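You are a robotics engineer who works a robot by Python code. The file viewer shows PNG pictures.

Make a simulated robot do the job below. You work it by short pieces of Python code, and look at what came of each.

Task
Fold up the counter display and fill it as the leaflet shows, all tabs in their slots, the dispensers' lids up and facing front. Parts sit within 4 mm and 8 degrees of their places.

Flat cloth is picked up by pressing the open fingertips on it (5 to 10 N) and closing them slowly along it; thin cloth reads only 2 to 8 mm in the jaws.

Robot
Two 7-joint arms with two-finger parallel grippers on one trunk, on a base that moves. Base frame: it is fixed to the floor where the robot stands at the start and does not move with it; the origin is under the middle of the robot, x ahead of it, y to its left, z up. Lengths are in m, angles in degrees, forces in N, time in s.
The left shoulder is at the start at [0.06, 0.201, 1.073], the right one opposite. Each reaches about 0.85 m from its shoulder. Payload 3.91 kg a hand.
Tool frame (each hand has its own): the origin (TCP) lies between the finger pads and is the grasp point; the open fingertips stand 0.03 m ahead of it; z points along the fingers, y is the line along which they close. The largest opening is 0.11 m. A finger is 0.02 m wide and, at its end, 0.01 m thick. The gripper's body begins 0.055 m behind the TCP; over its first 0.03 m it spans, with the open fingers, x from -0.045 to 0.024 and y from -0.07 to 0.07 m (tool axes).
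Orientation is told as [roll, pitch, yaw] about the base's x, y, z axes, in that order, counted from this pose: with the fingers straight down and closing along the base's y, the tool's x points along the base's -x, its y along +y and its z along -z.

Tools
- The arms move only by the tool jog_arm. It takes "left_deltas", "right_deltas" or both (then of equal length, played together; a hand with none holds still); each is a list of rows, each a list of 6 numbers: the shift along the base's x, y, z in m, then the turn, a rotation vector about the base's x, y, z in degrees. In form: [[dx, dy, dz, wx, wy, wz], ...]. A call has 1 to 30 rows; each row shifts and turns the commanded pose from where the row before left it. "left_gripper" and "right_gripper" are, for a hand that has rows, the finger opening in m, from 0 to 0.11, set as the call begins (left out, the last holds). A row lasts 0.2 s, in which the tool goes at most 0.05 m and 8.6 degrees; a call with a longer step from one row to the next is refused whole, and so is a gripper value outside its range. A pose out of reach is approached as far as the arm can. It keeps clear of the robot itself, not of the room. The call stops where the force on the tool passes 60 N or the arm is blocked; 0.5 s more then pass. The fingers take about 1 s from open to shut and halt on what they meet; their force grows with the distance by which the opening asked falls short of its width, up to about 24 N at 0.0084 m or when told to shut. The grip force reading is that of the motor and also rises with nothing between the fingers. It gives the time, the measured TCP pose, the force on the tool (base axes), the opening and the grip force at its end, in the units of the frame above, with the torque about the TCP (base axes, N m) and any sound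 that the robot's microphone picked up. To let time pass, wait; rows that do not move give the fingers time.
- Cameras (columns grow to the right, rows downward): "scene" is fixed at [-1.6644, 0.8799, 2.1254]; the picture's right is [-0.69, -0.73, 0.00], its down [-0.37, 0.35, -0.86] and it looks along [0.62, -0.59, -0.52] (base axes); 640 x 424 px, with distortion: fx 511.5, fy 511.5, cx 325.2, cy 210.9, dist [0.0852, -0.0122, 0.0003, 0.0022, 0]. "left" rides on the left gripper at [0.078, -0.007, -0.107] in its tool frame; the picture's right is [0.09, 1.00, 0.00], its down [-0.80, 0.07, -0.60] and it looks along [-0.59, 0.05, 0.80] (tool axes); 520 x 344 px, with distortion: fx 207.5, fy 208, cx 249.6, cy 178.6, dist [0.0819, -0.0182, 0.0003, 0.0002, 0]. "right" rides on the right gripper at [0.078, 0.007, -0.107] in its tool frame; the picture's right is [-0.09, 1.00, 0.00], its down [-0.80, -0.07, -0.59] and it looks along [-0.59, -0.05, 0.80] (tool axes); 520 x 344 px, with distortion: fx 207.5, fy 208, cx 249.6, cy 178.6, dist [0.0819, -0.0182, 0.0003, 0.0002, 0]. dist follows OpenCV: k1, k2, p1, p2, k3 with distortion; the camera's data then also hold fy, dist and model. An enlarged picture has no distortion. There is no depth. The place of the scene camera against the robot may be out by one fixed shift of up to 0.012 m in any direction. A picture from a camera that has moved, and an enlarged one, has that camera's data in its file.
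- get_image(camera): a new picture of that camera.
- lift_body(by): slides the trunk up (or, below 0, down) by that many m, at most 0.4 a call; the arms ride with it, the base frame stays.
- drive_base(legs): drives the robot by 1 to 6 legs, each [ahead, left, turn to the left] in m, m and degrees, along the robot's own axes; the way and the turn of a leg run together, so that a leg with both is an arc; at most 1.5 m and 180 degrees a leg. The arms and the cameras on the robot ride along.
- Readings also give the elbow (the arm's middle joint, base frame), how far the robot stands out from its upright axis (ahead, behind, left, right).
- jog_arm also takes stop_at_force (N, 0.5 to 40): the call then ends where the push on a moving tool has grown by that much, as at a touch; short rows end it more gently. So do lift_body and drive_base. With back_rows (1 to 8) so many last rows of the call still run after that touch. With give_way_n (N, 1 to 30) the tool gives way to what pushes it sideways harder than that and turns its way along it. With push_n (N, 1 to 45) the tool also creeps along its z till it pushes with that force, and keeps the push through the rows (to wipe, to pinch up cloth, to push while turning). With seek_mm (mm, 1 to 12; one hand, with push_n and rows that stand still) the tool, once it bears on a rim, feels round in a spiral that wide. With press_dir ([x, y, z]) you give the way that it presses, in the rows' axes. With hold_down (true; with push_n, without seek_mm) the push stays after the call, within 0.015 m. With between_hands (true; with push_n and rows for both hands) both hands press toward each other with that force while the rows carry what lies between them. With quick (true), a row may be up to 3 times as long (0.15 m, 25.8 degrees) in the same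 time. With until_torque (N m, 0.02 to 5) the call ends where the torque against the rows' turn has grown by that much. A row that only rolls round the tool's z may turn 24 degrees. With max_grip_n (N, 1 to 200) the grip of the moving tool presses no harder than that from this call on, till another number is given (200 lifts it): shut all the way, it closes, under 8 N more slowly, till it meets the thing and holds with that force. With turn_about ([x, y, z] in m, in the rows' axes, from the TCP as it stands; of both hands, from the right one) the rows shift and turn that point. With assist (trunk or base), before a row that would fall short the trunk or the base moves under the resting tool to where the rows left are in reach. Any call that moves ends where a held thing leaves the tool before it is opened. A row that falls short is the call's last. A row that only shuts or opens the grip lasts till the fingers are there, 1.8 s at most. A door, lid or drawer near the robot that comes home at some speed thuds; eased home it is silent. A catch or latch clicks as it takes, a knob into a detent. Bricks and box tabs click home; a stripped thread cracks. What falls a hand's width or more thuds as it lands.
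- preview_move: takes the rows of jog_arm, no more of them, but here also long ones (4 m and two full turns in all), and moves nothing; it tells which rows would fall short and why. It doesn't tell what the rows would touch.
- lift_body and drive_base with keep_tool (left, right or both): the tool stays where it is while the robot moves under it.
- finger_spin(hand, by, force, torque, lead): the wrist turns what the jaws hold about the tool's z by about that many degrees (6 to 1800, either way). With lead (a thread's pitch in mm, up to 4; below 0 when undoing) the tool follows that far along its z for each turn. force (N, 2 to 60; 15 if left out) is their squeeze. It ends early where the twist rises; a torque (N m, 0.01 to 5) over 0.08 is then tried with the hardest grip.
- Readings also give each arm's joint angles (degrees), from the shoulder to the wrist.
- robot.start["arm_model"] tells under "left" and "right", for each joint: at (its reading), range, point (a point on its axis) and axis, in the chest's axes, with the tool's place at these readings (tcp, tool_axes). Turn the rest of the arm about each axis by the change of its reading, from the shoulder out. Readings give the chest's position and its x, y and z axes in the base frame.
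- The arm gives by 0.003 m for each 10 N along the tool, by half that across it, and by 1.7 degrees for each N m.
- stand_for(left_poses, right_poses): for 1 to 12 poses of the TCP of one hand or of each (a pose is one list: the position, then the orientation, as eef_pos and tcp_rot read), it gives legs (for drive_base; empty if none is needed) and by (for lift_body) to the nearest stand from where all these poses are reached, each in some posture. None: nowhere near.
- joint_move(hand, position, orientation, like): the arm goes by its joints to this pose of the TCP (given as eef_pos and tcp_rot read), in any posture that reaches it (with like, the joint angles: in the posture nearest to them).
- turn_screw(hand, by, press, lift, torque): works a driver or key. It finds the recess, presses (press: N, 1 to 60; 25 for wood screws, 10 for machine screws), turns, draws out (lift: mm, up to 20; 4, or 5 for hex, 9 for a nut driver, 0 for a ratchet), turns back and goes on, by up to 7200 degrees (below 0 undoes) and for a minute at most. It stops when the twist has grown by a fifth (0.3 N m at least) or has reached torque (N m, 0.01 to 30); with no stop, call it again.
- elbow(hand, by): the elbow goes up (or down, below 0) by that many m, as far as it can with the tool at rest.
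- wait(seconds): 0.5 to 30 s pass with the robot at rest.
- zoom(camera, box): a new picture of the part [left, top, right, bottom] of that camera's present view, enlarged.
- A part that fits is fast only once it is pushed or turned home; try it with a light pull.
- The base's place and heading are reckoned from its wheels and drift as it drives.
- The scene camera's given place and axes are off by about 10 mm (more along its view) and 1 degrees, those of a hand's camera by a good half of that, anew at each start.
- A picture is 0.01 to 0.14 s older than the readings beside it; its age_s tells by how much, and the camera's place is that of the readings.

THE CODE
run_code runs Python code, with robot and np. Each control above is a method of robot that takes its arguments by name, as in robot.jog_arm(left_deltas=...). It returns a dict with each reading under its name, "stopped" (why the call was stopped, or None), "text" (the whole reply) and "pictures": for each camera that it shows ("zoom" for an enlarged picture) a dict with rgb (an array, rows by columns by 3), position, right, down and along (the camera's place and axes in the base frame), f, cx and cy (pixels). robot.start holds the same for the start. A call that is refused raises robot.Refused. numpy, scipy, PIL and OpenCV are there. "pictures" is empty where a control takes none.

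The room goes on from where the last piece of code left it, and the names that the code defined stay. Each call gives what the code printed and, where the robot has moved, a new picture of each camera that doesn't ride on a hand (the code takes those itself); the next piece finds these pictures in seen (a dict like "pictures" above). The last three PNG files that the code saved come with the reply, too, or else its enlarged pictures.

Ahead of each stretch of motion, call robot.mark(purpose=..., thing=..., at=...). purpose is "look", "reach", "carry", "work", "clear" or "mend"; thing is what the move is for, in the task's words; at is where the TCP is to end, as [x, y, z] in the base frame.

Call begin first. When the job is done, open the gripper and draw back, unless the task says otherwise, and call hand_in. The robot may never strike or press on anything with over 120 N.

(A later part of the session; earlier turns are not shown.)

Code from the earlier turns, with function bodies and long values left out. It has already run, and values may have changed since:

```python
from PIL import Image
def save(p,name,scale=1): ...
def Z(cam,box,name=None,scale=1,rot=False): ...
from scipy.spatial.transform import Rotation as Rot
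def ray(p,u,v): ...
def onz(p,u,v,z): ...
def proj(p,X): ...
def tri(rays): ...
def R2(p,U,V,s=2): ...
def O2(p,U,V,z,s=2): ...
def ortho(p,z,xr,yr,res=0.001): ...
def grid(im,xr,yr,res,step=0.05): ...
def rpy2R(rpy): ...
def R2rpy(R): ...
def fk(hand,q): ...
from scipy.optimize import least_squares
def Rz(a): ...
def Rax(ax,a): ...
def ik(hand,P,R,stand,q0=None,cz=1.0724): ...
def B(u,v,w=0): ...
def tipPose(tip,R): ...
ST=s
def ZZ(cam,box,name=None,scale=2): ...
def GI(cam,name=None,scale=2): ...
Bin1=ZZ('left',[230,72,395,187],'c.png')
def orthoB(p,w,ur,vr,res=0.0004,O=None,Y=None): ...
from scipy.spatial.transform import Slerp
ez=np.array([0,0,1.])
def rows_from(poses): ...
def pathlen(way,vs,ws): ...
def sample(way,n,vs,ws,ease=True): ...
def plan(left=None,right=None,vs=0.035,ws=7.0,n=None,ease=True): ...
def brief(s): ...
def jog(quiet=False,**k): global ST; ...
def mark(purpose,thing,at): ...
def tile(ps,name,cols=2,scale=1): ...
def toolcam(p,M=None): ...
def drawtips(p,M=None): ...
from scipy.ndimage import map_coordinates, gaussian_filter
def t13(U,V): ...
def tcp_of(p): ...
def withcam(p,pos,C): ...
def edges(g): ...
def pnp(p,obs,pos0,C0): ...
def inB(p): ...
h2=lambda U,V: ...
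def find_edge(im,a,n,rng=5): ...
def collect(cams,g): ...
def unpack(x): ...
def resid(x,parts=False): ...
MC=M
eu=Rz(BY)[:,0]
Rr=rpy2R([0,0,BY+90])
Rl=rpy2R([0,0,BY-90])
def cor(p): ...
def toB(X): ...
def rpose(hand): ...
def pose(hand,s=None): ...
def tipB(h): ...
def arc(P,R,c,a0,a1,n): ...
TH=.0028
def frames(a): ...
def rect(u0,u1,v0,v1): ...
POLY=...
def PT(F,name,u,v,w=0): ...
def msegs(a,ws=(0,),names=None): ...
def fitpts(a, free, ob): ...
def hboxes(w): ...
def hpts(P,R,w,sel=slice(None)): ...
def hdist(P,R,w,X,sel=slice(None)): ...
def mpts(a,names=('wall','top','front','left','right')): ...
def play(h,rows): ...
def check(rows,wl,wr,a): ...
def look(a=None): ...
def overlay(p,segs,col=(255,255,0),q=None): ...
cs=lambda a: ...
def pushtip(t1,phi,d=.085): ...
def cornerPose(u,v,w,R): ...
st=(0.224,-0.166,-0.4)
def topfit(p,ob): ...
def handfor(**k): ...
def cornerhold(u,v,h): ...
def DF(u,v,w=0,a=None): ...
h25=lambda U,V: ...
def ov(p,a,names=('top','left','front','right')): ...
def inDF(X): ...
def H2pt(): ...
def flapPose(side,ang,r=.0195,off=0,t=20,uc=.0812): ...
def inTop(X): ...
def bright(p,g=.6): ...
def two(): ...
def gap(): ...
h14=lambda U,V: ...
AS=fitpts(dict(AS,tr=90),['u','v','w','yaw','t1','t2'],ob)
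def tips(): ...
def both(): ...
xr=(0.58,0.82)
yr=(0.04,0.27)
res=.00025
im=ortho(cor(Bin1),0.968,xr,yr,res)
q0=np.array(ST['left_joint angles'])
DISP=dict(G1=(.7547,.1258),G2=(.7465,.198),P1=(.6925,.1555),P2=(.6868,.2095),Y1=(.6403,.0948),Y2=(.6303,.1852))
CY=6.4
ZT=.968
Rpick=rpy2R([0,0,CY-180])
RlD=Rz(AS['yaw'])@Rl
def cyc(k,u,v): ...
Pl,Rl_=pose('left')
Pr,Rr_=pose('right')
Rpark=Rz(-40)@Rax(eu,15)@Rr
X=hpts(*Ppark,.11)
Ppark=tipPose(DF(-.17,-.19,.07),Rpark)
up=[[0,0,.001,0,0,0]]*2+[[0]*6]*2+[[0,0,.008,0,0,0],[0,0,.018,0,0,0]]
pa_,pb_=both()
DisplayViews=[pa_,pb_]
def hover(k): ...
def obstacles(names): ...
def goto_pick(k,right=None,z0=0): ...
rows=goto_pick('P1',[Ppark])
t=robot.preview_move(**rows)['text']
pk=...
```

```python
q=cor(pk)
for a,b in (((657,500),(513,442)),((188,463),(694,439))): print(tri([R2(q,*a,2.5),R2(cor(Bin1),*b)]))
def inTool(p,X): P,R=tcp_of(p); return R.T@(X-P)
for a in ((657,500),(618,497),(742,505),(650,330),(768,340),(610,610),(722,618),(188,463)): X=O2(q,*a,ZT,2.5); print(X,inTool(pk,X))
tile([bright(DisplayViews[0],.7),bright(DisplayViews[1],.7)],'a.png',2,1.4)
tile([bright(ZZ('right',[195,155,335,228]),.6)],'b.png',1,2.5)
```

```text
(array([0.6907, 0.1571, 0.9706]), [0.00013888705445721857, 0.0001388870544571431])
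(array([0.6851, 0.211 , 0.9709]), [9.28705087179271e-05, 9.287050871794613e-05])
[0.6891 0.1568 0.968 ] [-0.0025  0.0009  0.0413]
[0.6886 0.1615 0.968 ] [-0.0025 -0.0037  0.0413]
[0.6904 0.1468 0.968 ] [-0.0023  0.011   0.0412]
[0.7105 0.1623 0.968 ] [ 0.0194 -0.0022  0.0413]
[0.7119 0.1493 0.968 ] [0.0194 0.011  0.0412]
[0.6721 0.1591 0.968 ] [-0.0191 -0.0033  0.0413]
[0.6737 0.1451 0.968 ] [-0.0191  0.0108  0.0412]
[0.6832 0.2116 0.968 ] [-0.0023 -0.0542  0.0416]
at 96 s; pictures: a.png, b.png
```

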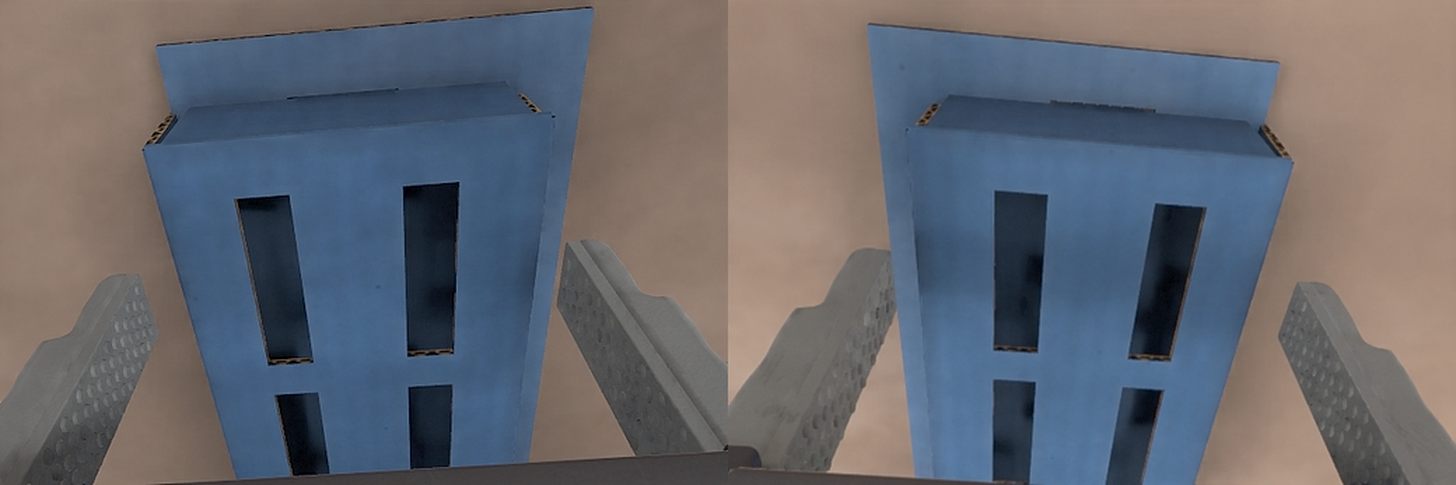

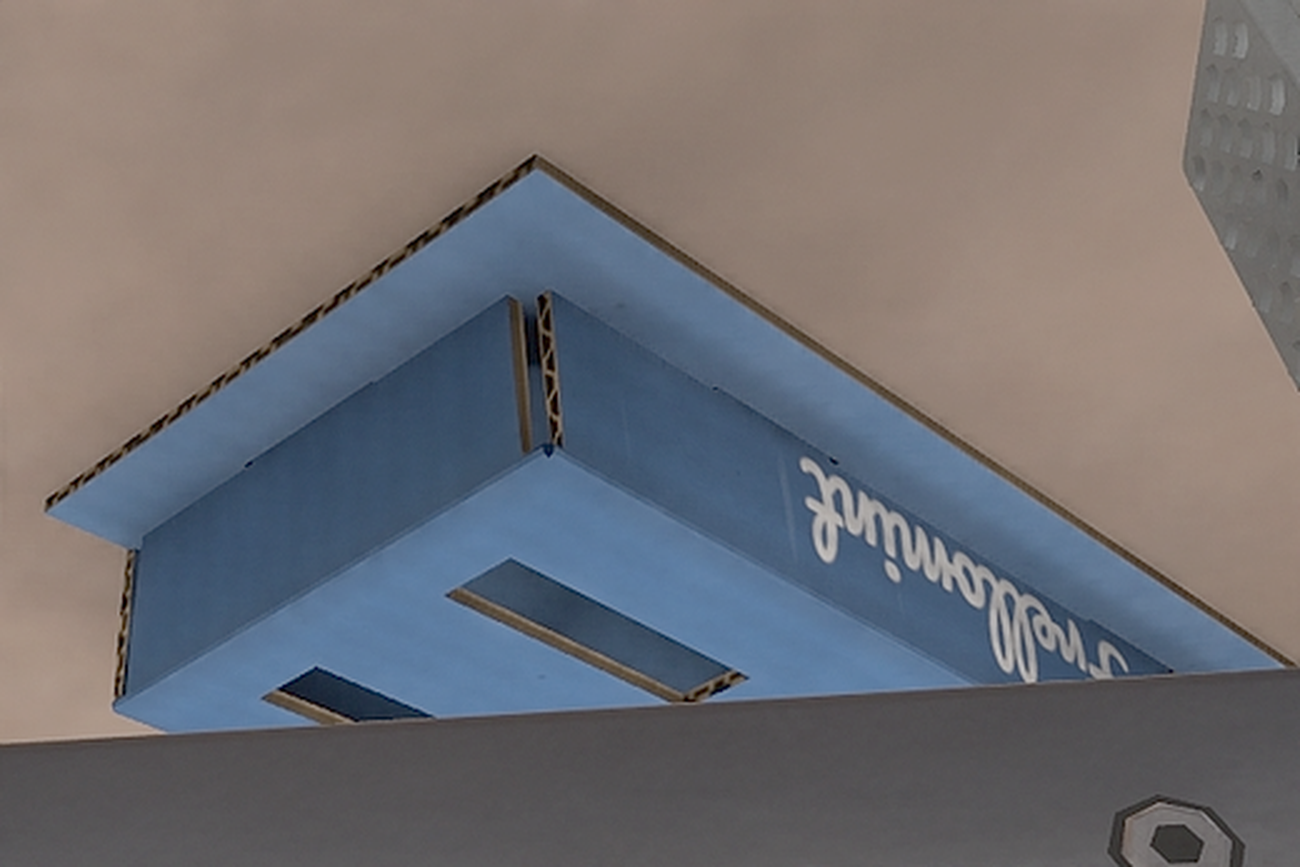

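```python
ZT=.9706
for k in DISP: DISP[k]=(DISP[k][0]-.0015,DISP[k][1]-.0012)
def pick(name,dx,dy,dyaw=0):
    P,R=pose('left'); Pc,_=tcp_of(pk); T=Pc+R@[dx,dy,0]; T[2]=ZT-.025+.03
    mark('reach',name,T)
    m=T.copy(); m[2]=P[2]-.012; Rn=rpy2R([0,0,R2rpy(R)[2]+dyaw])
    jog(**plan(left=[(m,Rn),(T,Rn)],n=4),quiet=True)
    jog(left_deltas=[[0]*6],left_gripper=0.0,max_grip_n=16)
pick('pink dispenser',-.0008,.0033,-.4)
pg=ZZ('left',[175,95,335,215],'a.png',2.5)
```

```text
L [0.6915, 0.1533, 0.9754] [0.1, -0.1, -174.1] F [-0.1, 0.4, 0.8] T [-0.01, 0.03, 0.0] w 0.0141 g 13.3
R [0.5871, -0.4522, 0.9808] [0.2, -14.8, 64.7] F [0.3, -0.7, -0.3] T [0.01, -0.01, 0.0] w 0.11 g 0.0
t 98.5 stopped None ["left joints allow a turn about the tool's z of: [150.0, -230.0]"]
at 99 s; pictures: scene, a.png
```

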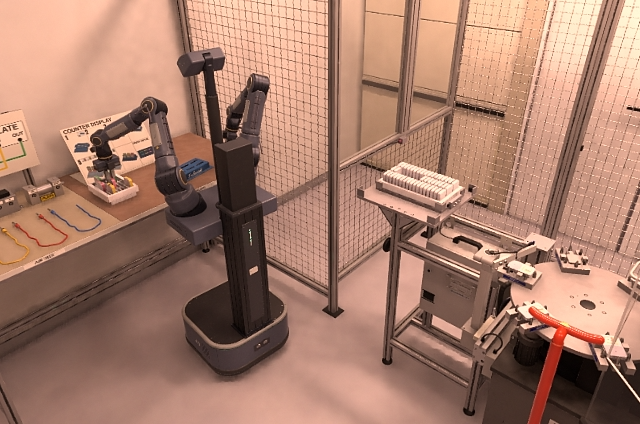

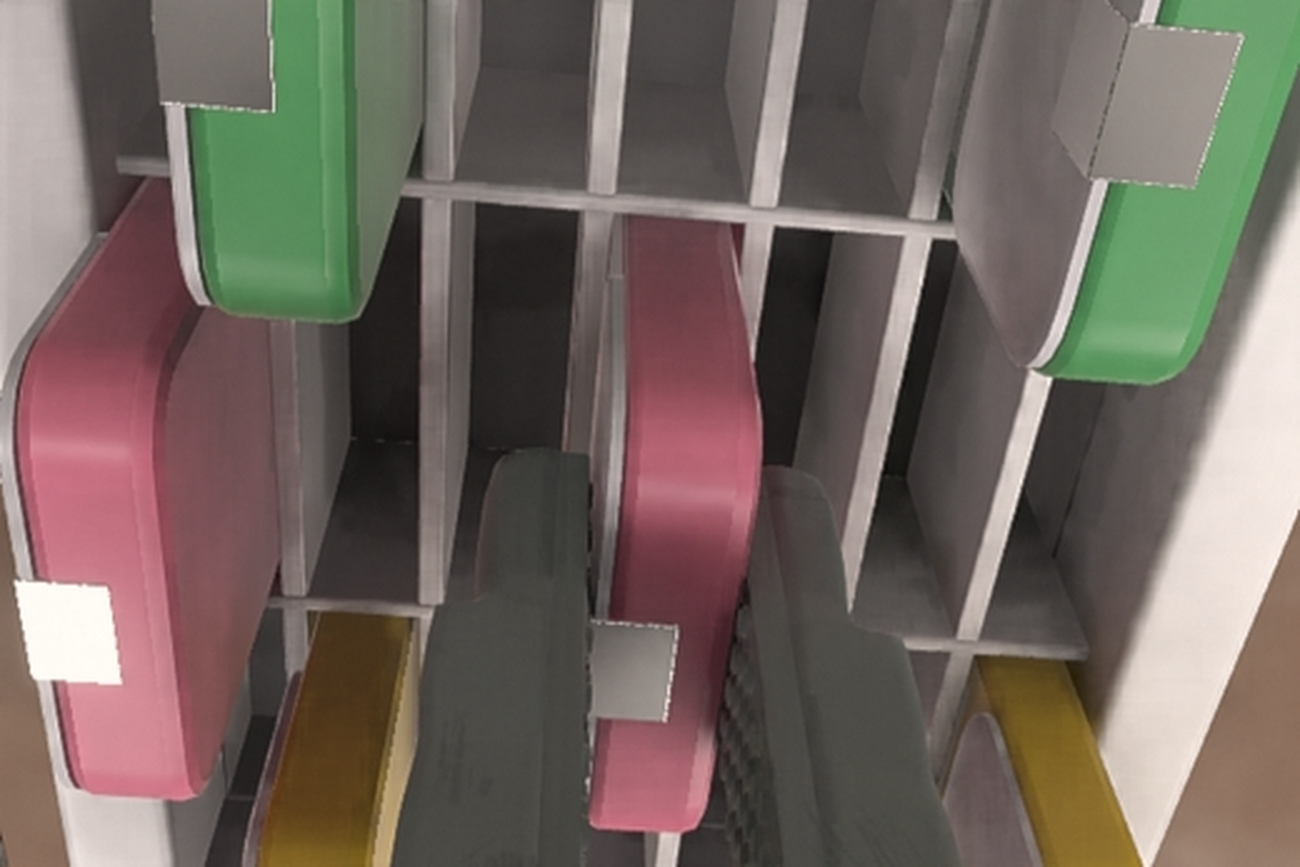

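```python
def carry(name,u,v,zt,lift=.095):
    P,R=pose('left'); T=DF(u-.0007,v,0); T[2]=zt; Rt=Rz(AS['yaw'])@Rl; sl=Slerp([0,1],Rot.from_matrix([R,Rt]))
    a=P+lift*.55*ez; b=P+lift*ez
    m=P+.22*(T-P); m[2]=b[2]+.008
    m2=P+.8*(T-P); m2[2]=max(b[2]-.012,zt+.02)
    m3=P+.99*(T-P); m3[2]=zt+.035
    rows=plan(left=[(a,R),(b,R),(m,sl(.2).as_matrix()),(m2,sl(.82).as_matrix()),(m3,Rt),(T,Rt)],vs=.035,ws=7.5)
    t=robot.preview_move(**rows)['text']
    if not t.startswith('every'): print(t); return
    mark('carry',name,T-.04*ez); jog(**rows); print(len(rows['left_deltas']),pose('left')[0]-T,ST['left_joint angles'])
carry('pink dispenser',-.028,-.068,1.015)
ph=ZZ('left',[175,75,335,195]); tile([bright(ph,.75)],'a.png',1,2.5)
prr=ZZ('right',[195,165,315,228]); tile([bright(prr,.7)],'b.png',1,2); Z('scene',[163,135,218,180],'c.png',1.5);
```

```text
L [0.694, -0.2943, 1.0156] [-0.2, 0.2, -74.4] F [0.2, 0.4, -0.1] T [-0.07, 0.0, 0.02] w 0.0141 g 13.2
R [0.5872, -0.4529, 0.9806] [0.2, -14.8, 64.7] F [-0.1, 0.3, 0.2] T [-0.04, -0.01, -0.01] w 0.11 g 0.0
t 102.8 stopped None ["left joints allow a turn about the tool's z of: [300.0, -60.0]"]
19 [ 0.0003 -0.0024  0.0005] [-72.5, 87.3, -91.2, 66.1, -112.0, -94.3, 111.2]
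at 103 s; pictures: scene, a.png, b.png, c.png
```

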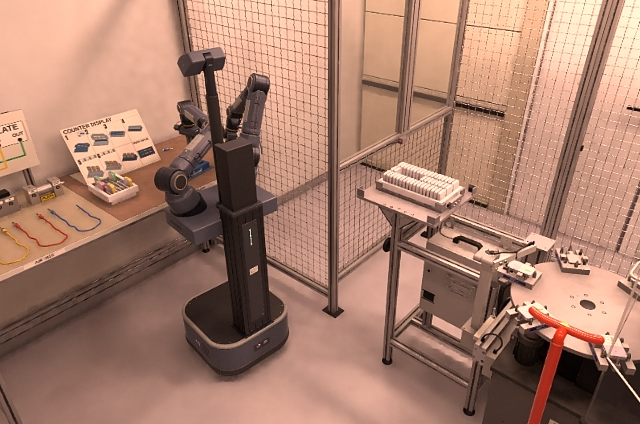

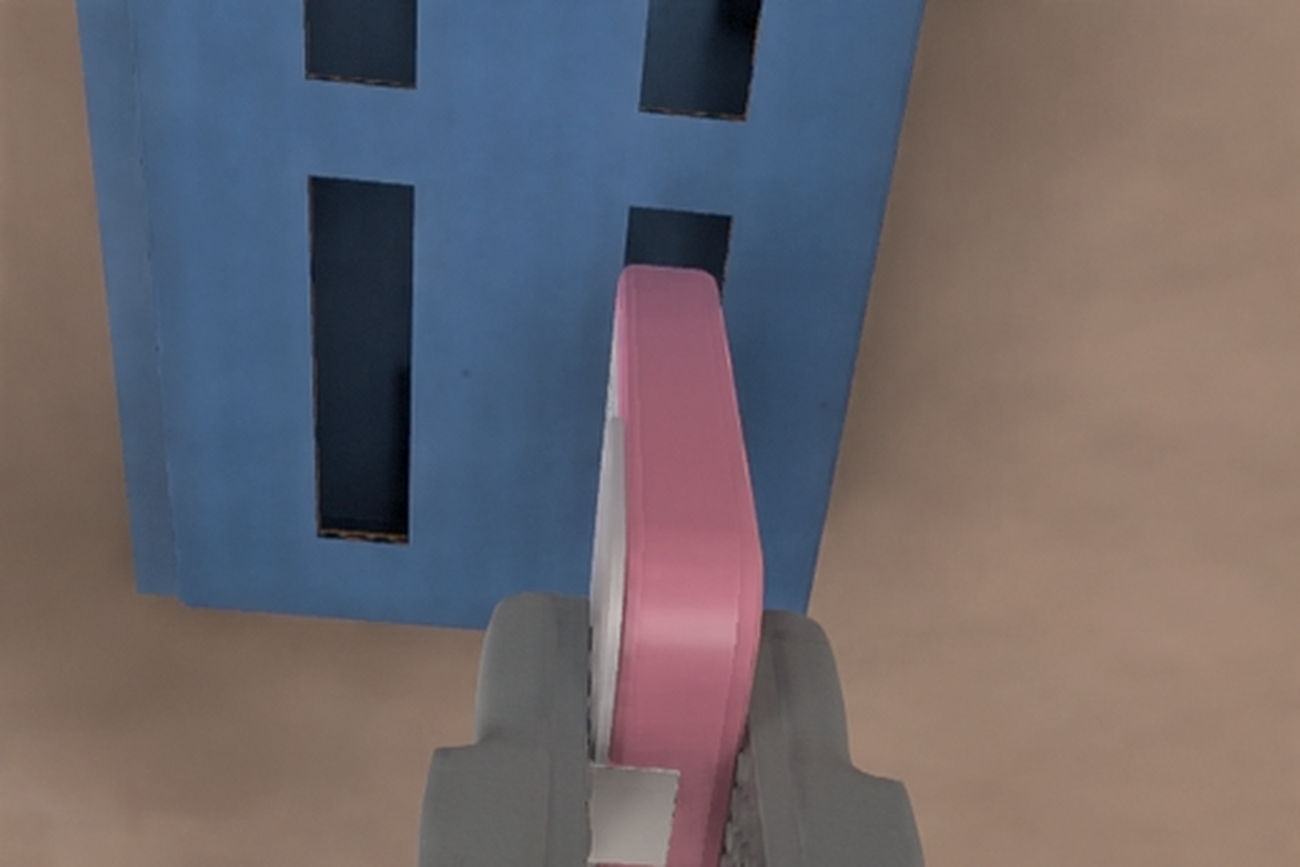

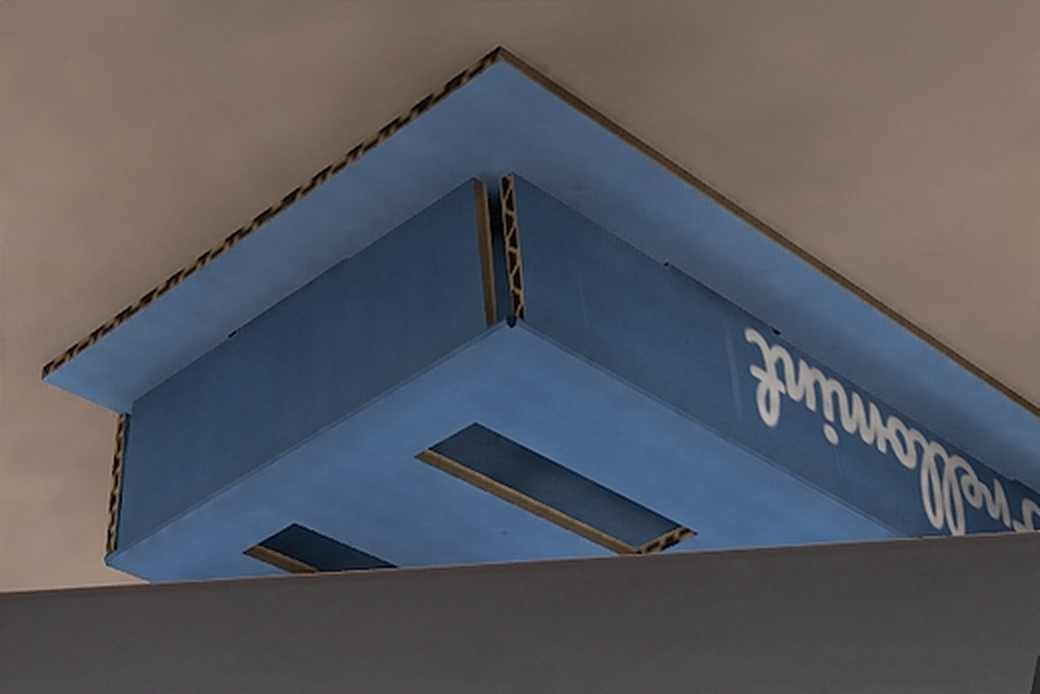

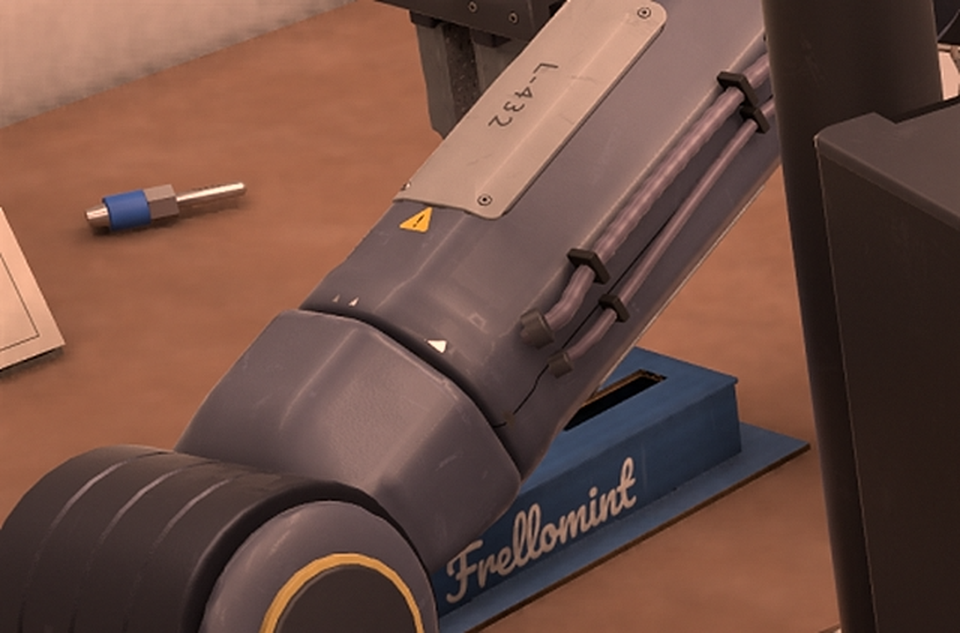

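```python
q=cor(ph)
ob=[(q,'top',(u,v,-TH),h25(*px)) for u,v,px in [(.1106,-.04,(308,176)),(.0958,-.04,(415,185)),(.1106,-.096,(317,537)),(.0958,-.096,(409,544)),(.0666,-.04,(628,206)),(.0518,-.04,(734,215)),(.1106,-.028,(305,78)),(.0958,-.028,(417,88)),(.0666,-.028,(638,111)),(.0518,-.028,(749,121))]]
A_=fitpts(AS,['u','v','w','yaw'],ob); F=frames(A_)
for v in (-.04,-.068,-.096): print('window in tool',inTool(ph,PT(F,'top',.0592,v,-TH)))
tq=toolcam(ph,MC); tg=toolcam(pg,MC)
def onax(q,px,ax,val):
    o,d=R2(q,*px,2.5); return o+d*(val-o[ax])/d[ax]
print('seal',onax(tq,(635,814),2,.0048),onax(tg,(632,671),2,.0048))
for px in ((719,290),(740,420),(762,560),(618,285),(622,417),(608,417),(626,560)): print(px,onax(tq,px,0,.027))
for q_,px in ((tq,(670,266)),(tg,(645,830))):
    o,d=R2(q_,*px,2.5); print(o,d)
def dsegs(x0,y0,zt,a=.027,L=.082,rc=.010,th=.013):
    pts=[]
    for cx,cz,a0 in ((a-rc,L-rc,0),(-a+rc,L-rc,90),(-a+rc,rc,180),(a-rc,rc,270)):
        pts+=[(x0+cx+rc*cs(t)[0],zt+cz+rc*cs(t)[1]) for t in np.linspace(a0,a0+90,7)]
    pts.append(pts[0])
    return [(np.array([p0[0],y0+s_*th/2,p0[1]]),np.array([p1[0],y0+s_*th/2,p1[1]])) for p0,p1 in zip(pts[:-1],pts[1:]) for s_ in (1,-1)]
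tile([overlay(bright(ph,.75),dsegs(0,.0006,.0048),(0,255,0),tq)],'a.png',1,2.5); tile([overlay(pg,dsegs(0,.0006,.0048),(0,255,0),tg)],'b.png',1,2.5)
```

```text
{'u': 0.019, 'v': 0.0055, 'yaw': 0.8759, 't1': 90, 't2': 90, 'tf': 90, 'tl': 90, 'tr': 90, 'w': -0.0} rms 0.59
window in tool [0.0301 0.0024 0.1025]
window in tool [0.0021 0.0023 0.1025]
window in tool [-0.0259  0.0021  0.1024]
seal [ 0.0007 -0.0025  0.0048] [ 0.0004 -0.0028  0.0048]
(719, 290) [0.027  0.0067 0.0799]
(740, 420) [0.027  0.0066 0.0399]
(762, 560) [0.027  0.0065 0.0095]
(618, 285) [ 0.027  -0.0062  0.0785]
(622, 417) [ 0.027  -0.006   0.0382]
(608, 417) [ 0.027  -0.0075  0.0379]
(626, 560) [ 0.027  -0.0058  0.0076]
[ 0.0926 -0.0129 -0.1114] [-0.3127  0.0644  0.9477]
[ 0.0926 -0.0129 -0.1114] [-0.6967  0.083   0.7125]
at 103 s; pictures: a.png, b.png
```

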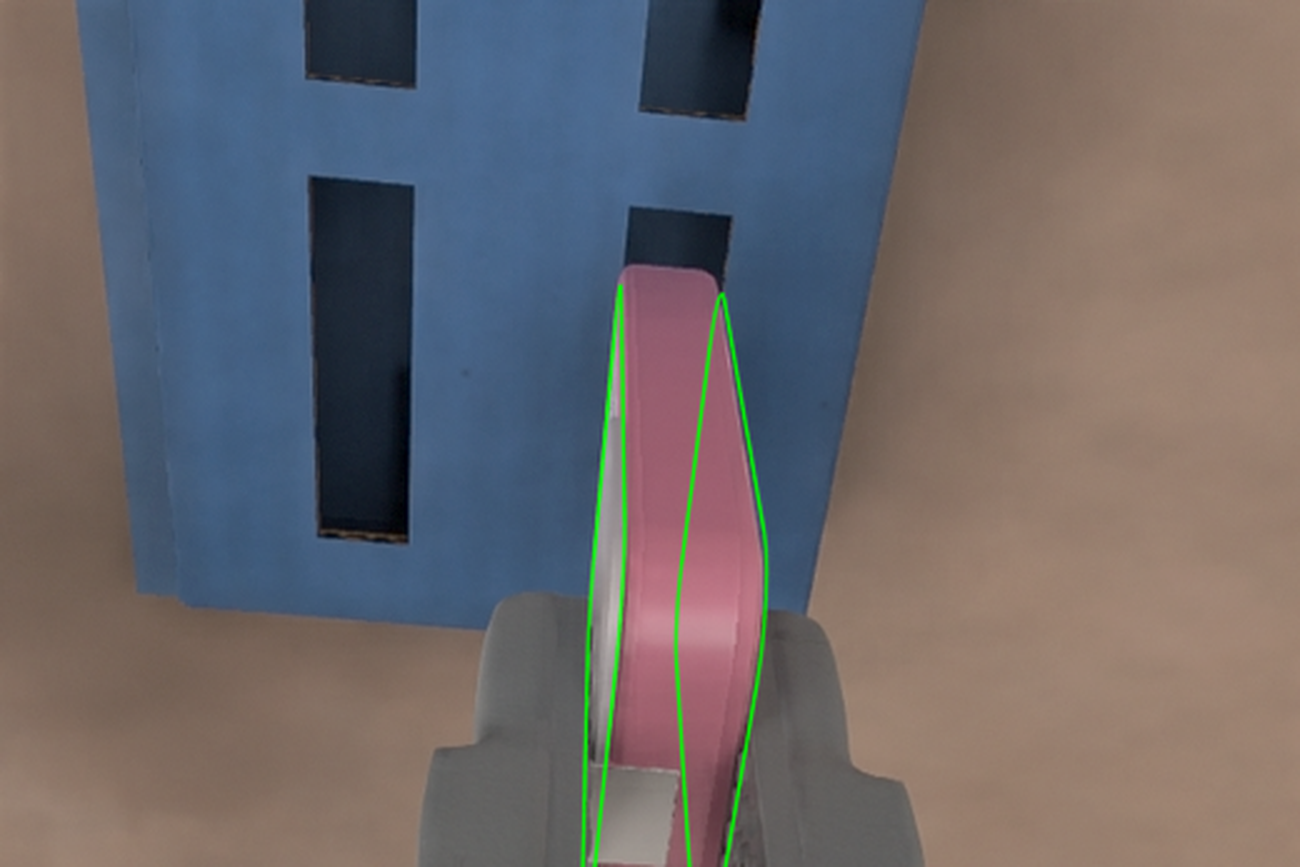

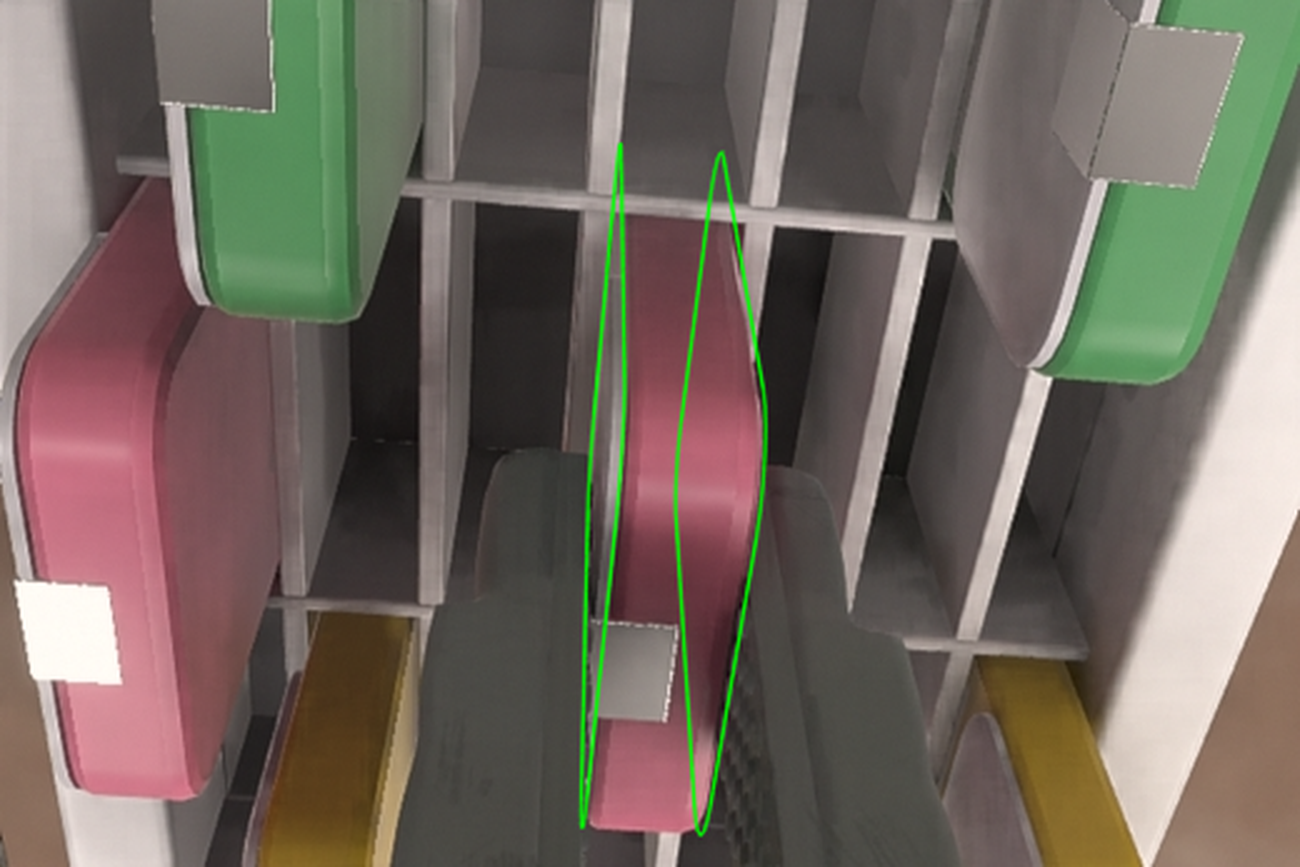

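```python
AS=A_
def insert(name,p,dx,dy,depth,dyaw=0):
    P,R=pose('left'); lat=R@[dx,dy,0]; zt=R[:,2]
    mark('carry',name,P+lat+depth*zt)
    rows=[[*(lat*.7+.001*zt),0,0,dyaw],[*(lat*.3+.003*zt),0,0,0]]
    n=int(np.ceil((depth-.004-.002)/.005)); rows+=[[*((depth-.006)/n*zt),0,0,0]]*n+[[*(.002*zt),0,0,0]]*3
    jog(left_deltas=rows,stop_at_force=3.5)
    print('went down',P[2]-pose('left')[0][2])
insert('pink dispenser',ph,.0016,.002,.0417)
pi=ZZ('left',[175,75,335,195]); tile([bright(pi,.75)],'a.png',1,2.5)
prr=ZZ('right',[195,165,315,228]); tile([bright(prr,.7)],'b.png',1,2)
```

```text
L [0.6962, -0.29, 0.9752] [-0.2, 0.3, -74.4] F [-0.1, 0.4, -0.2] T [0.0, 0.0, -0.01] w 0.0141 g 14.0
R [0.5871, -0.4528, 0.9806] [0.2, -14.8, 64.7] F [-0.4, 0.5, -0.9] T [-0.01, -0.04, -0.01] w 0.11 g 0.1
t 105.8 stopped stopped in row 13 (left hand): the force on the tool changed by as much as was asked; the commanded pose now lies on the row's line, as far along as the tool got ["left joints allow a turn about the tool's z of: [300.0, -60.0]", "stopped in row 13 (left hand): the force on the tool changed by as much as was asked; the commanded pose now lies on the row's line, as far along as the tool got"]
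went down 0.04037670504095758
at 106 s; pictures: scene, a.png, b.png
```

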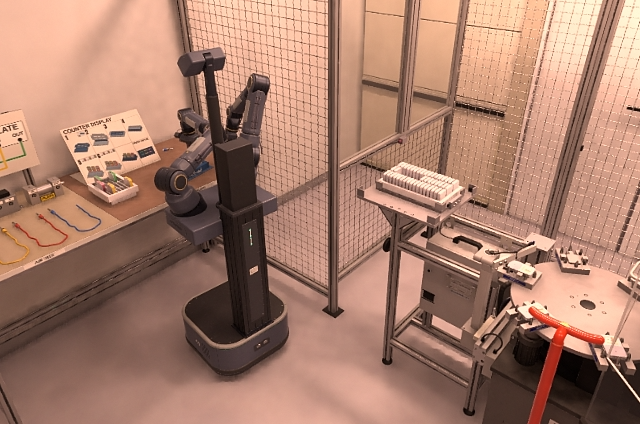

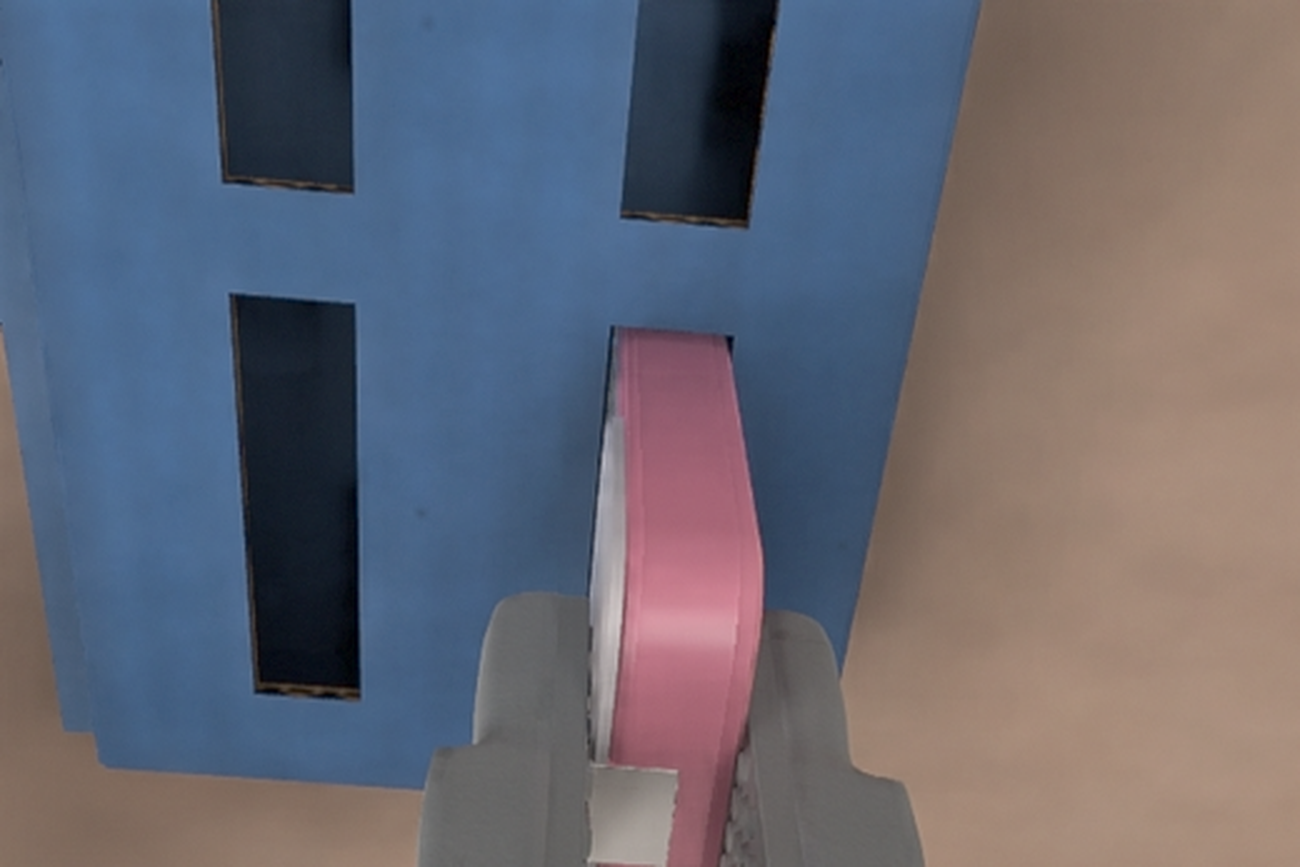

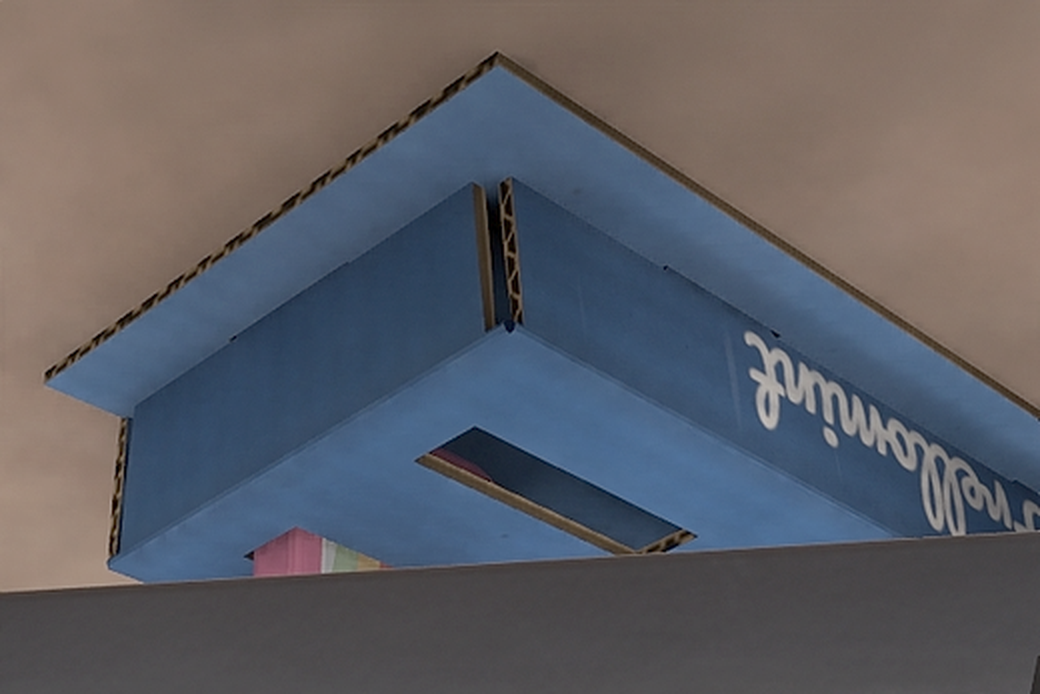

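```python
def release_and_go(name,k,nextname):
    P,R=pose('left'); mark('clear',name,P+.04*ez)
    jog(left_deltas=[[0]*6],left_gripper=0.030,quiet=True)
    Ph,Rh=hover(k); sl=Slerp([0,1],Rot.from_matrix([R,Rh])); a=P+.034*ez
    m1=P+.15*(Ph-P); m1[2]=Ph[2]+.012; m2=P+.8*(Ph-P); m2[2]=Ph[2]+.010
    rows=plan(left=[(a,R),(m1,sl(.13).as_matrix()),(m2,sl(.82).as_matrix()),(Ph,Rh)],vs=.035,ws=7.5)
    print([int(1e3*hdist(P_,R_,.03,np.vstack([obstacles(LEFT)]+PLACED))) for P_,R_ in play('left',rows)])
    t=robot.preview_move(**rows)['text']
    if not t.startswith('every'): print(t); return
    mark('reach',nextname,Ph-.037*ez); jog(**rows); print(pose('left')[0]-Ph,ST['left_joint angles'])
def placed(u,v):
    g_=np.stack(np.meshgrid([-.0078,.0066],np.linspace(-.027,.027,8),np.linspace(.03,.0885,8)),-1).reshape(-1,3)
    return np.array([DF(*(x+[u,v,0])) for x in g_])
PLACED=[placed(-.028,-.068)]; LEFT=['G1','G2','P2','Y1','Y2']
release_and_go('pink dispenser','Y1','yellow dispenser')
pk=ZZ('left',[175,95,335,215],'a.png',2.5); Z('scene',[158,135,218,180],'c.png',1.5);
```

```text
[6, 14, 24, 43, 66, 88, 110, 133, 152, 125, 99, 72, 45, 21, 14, 14]
L [0.6385, 0.0931, 1.011] [0.3, 0.1, -173.7] F [0.5, 0.6, -0.1] T [-0.02, -0.01, 0.03] w 0.0298 g 0.0
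R [0.5871, -0.4525, 0.9807] [0.2, -14.8, 64.7] F [-0.9, -0.5, 0.3] T [0.01, 0.0, 0.0] w 0.11 g 0.1
t 110.0 stopped None ["left joints allow a turn about the tool's z of: [150.0, -230.0]"]
[-0.0008  0.0002 -0.0017] [-56.3, 51.3, -90.9, 107.2, -141.9, -65.7, -36.8]
at 110 s; pictures: scene, a.png, c.png
```

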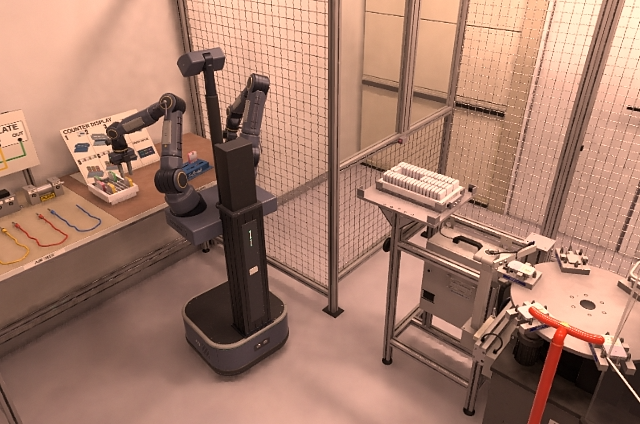

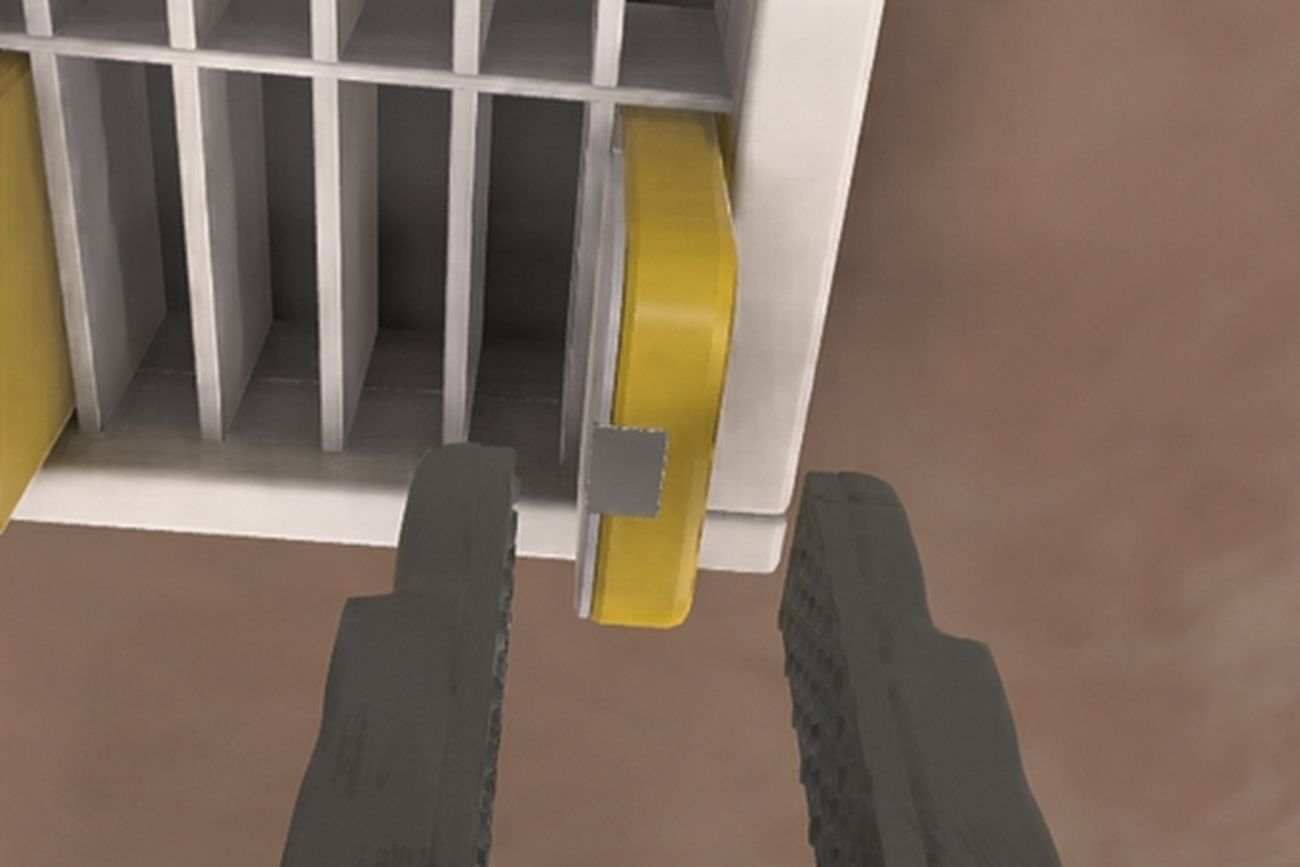

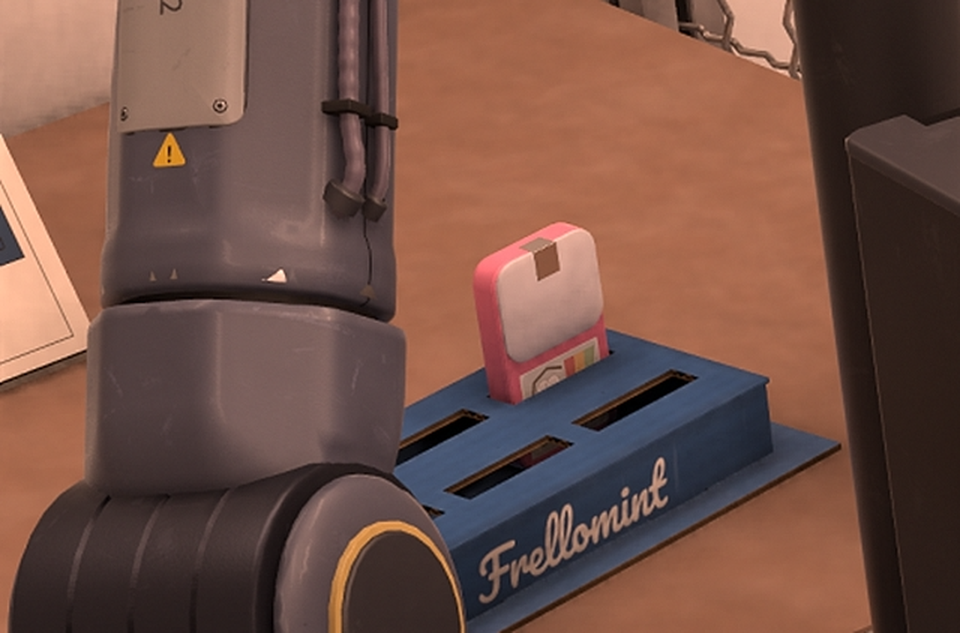

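```python
def pick_at(name,px):
    t=inTool(pk,O2(cor(pk),*px,ZT,2.5)); print('offset',t); pick(name,t[0],t[1]+.0026,-.2)
def fitwin(p,a):
    q=cor(p); im=gaussian_filter(np.asarray(p['rgb']).astype(float),(0.6,0.6,0)); a=dict(a)
    for rng in (14,6,3):
        F=frames(a); ob=[]
        for pl_ in POLY['top']:
            c=np.mean(pl_[:4],0)
            for p0,p1 in zip(pl_[:-1],pl_[1:]):
                p0=np.array(p0);p1=np.array(p1); m=8 if abs(p1-p0).max()>.02 else 4
                for t in (np.arange(m)+1)/(m+1):
                    X=p0+(p1-p0)*t; uv=proj(q,[PT(F,'top',*X,-TH),PT(F,'top',*(X+(p1-p0)*.01),-TH),PT(F,'top',*c,-TH)]); d=uv[1]-uv[0]; n=np.array([-d[1],d[0]])/np.linalg.norm(d)
                    if n@(uv[2]-uv[0])<0:n=-n
                    ts=np.arange(-rng-3,rng+3,.25); pts=uv[0]+ts[:,None]*n
                    if pts.min()<1 or pts[:,0].max()>518 or pts[:,1].max()>345: continue
                    cc=np.stack([map_coordinates(im[...,k],[pts[:,1],pts[:,0]],order=1) for k in range(3)],1); bl=cc[:,2]
                    hi=np.median(bl[:6])
                    if np.median((cc[:,2]-cc[:,0])[:6])<35: continue
                    j=np.where(bl<.62*hi)[0]
                    if len(j)==0 or j[0]<6 or j[0]>len(ts)-8: continue
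                    j=j[0]
                    if cc[j+6].max()>110 or cc[:j,0].max()>hi: continue
                    ob.append((X,uv[0]+n*ts[j],n))
        fr=['u','v','w','yaw']
        def f(x):
            F=frames(dict(a,**dict(zip(fr,x)))); uv=proj(q,np.array([PT(F,'top',*o[0],-TH) for o in ob]))
            return np.r_[((uv-np.array([o[1] for o in ob]))*np.array([o[2] for o in ob])).sum(1),x[2]/.002]
        s_=least_squares(f,[a[k] for k in fr],loss='cauchy',f_scale=.7 if rng<10 else 2,x_scale=[.001,.001,.001,1]); a.update(zip(fr,map(float,s_.x)))
    print(len(ob),'med',np.median(abs(s_.fun)).round(2),{k:round(a[k],4) for k in fr}); return a
def aim(uf,v):
    global ph,AS,WIN
    ph=ZZ('left',[160,70,350,215]); AS=fitwin(ph,AS); F=frames(AS)
    WIN=np.array([inTool(ph,PT(F,'top',uf,v+d,-TH)) for d in (.028,0,-.028)]); print(WIN)
    im=overlay(bright(ph,.75),msegs(AS,(-TH,),['top'])); im=overlay(im,dsegs(.0005,.00025,.0048,L=.088),(0,255,255),toolcam(ph,MC)); tile([im],'a.png',1,2.5); tile([bright(ph,.75)],'b.png',1,2.5)
AS=fitwin(pi,AS)
pick_at('yellow dispenser',(627,471)); LEFT.remove('Y1')
if .012<ST['left_gripper_width']<.016:
    carry('yellow dispenser',-.028,0,1.013); aim(.0592,0)
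```

```text
48 med 0.59 {'u': 0.0196, 'v': 0.0067, 'w': 0.0007, 'yaw': 1.1797}
offset [ 0.0018 -0.0031  0.0403]
L [0.64, 0.0939, 0.9769] [-0.1, -0.4, -174.0] F [0.2, 0.5, -0.1] T [-0.03, -0.03, 0.07] w 0.0133 g 14.0
R [0.5872, -0.4525, 0.9807] [0.2, -14.8, 64.7] F [0.2, 0.6, -0.4] T [0.01, -0.02, 0.04] w 0.11 g 0.1
t 112.6 stopped None ["left joints allow a turn about the tool's z of: [150.0, -230.0]"]
L [0.6763, -0.2257, 1.0123] [0.0, 0.2, -74.2] F [-1.0, -0.2, 0.7] T [-0.03, -0.02, 0.01] w 0.0133 g 14.0
R [0.5872, -0.4528, 0.9806] [0.2, -14.8, 64.7] F [0.5, 0.8, -0.1] T [0.01, -0.03, -0.02] w 0.11 g 0.1
t 116.8 stopped None ["left joints allow a turn about the tool's z of: [300.0, -70.0]"]
19 [-0.0007 -0.0002 -0.0005] [-75.0, 89.1, -97.8, 81.3, -109.9, -95.2, 97.5]
78 med 0.63 {'u': 0.0188, 'v': 0.0076, 'w': 0.0013, 'yaw': 1.0283}
[[ 0.0283  0.0006  0.0986]
 [ 0.0003  0.0005  0.0984]
 [-0.0277  0.0004  0.0983]]
at 117 s; pictures: scene, a.png, b.png
```

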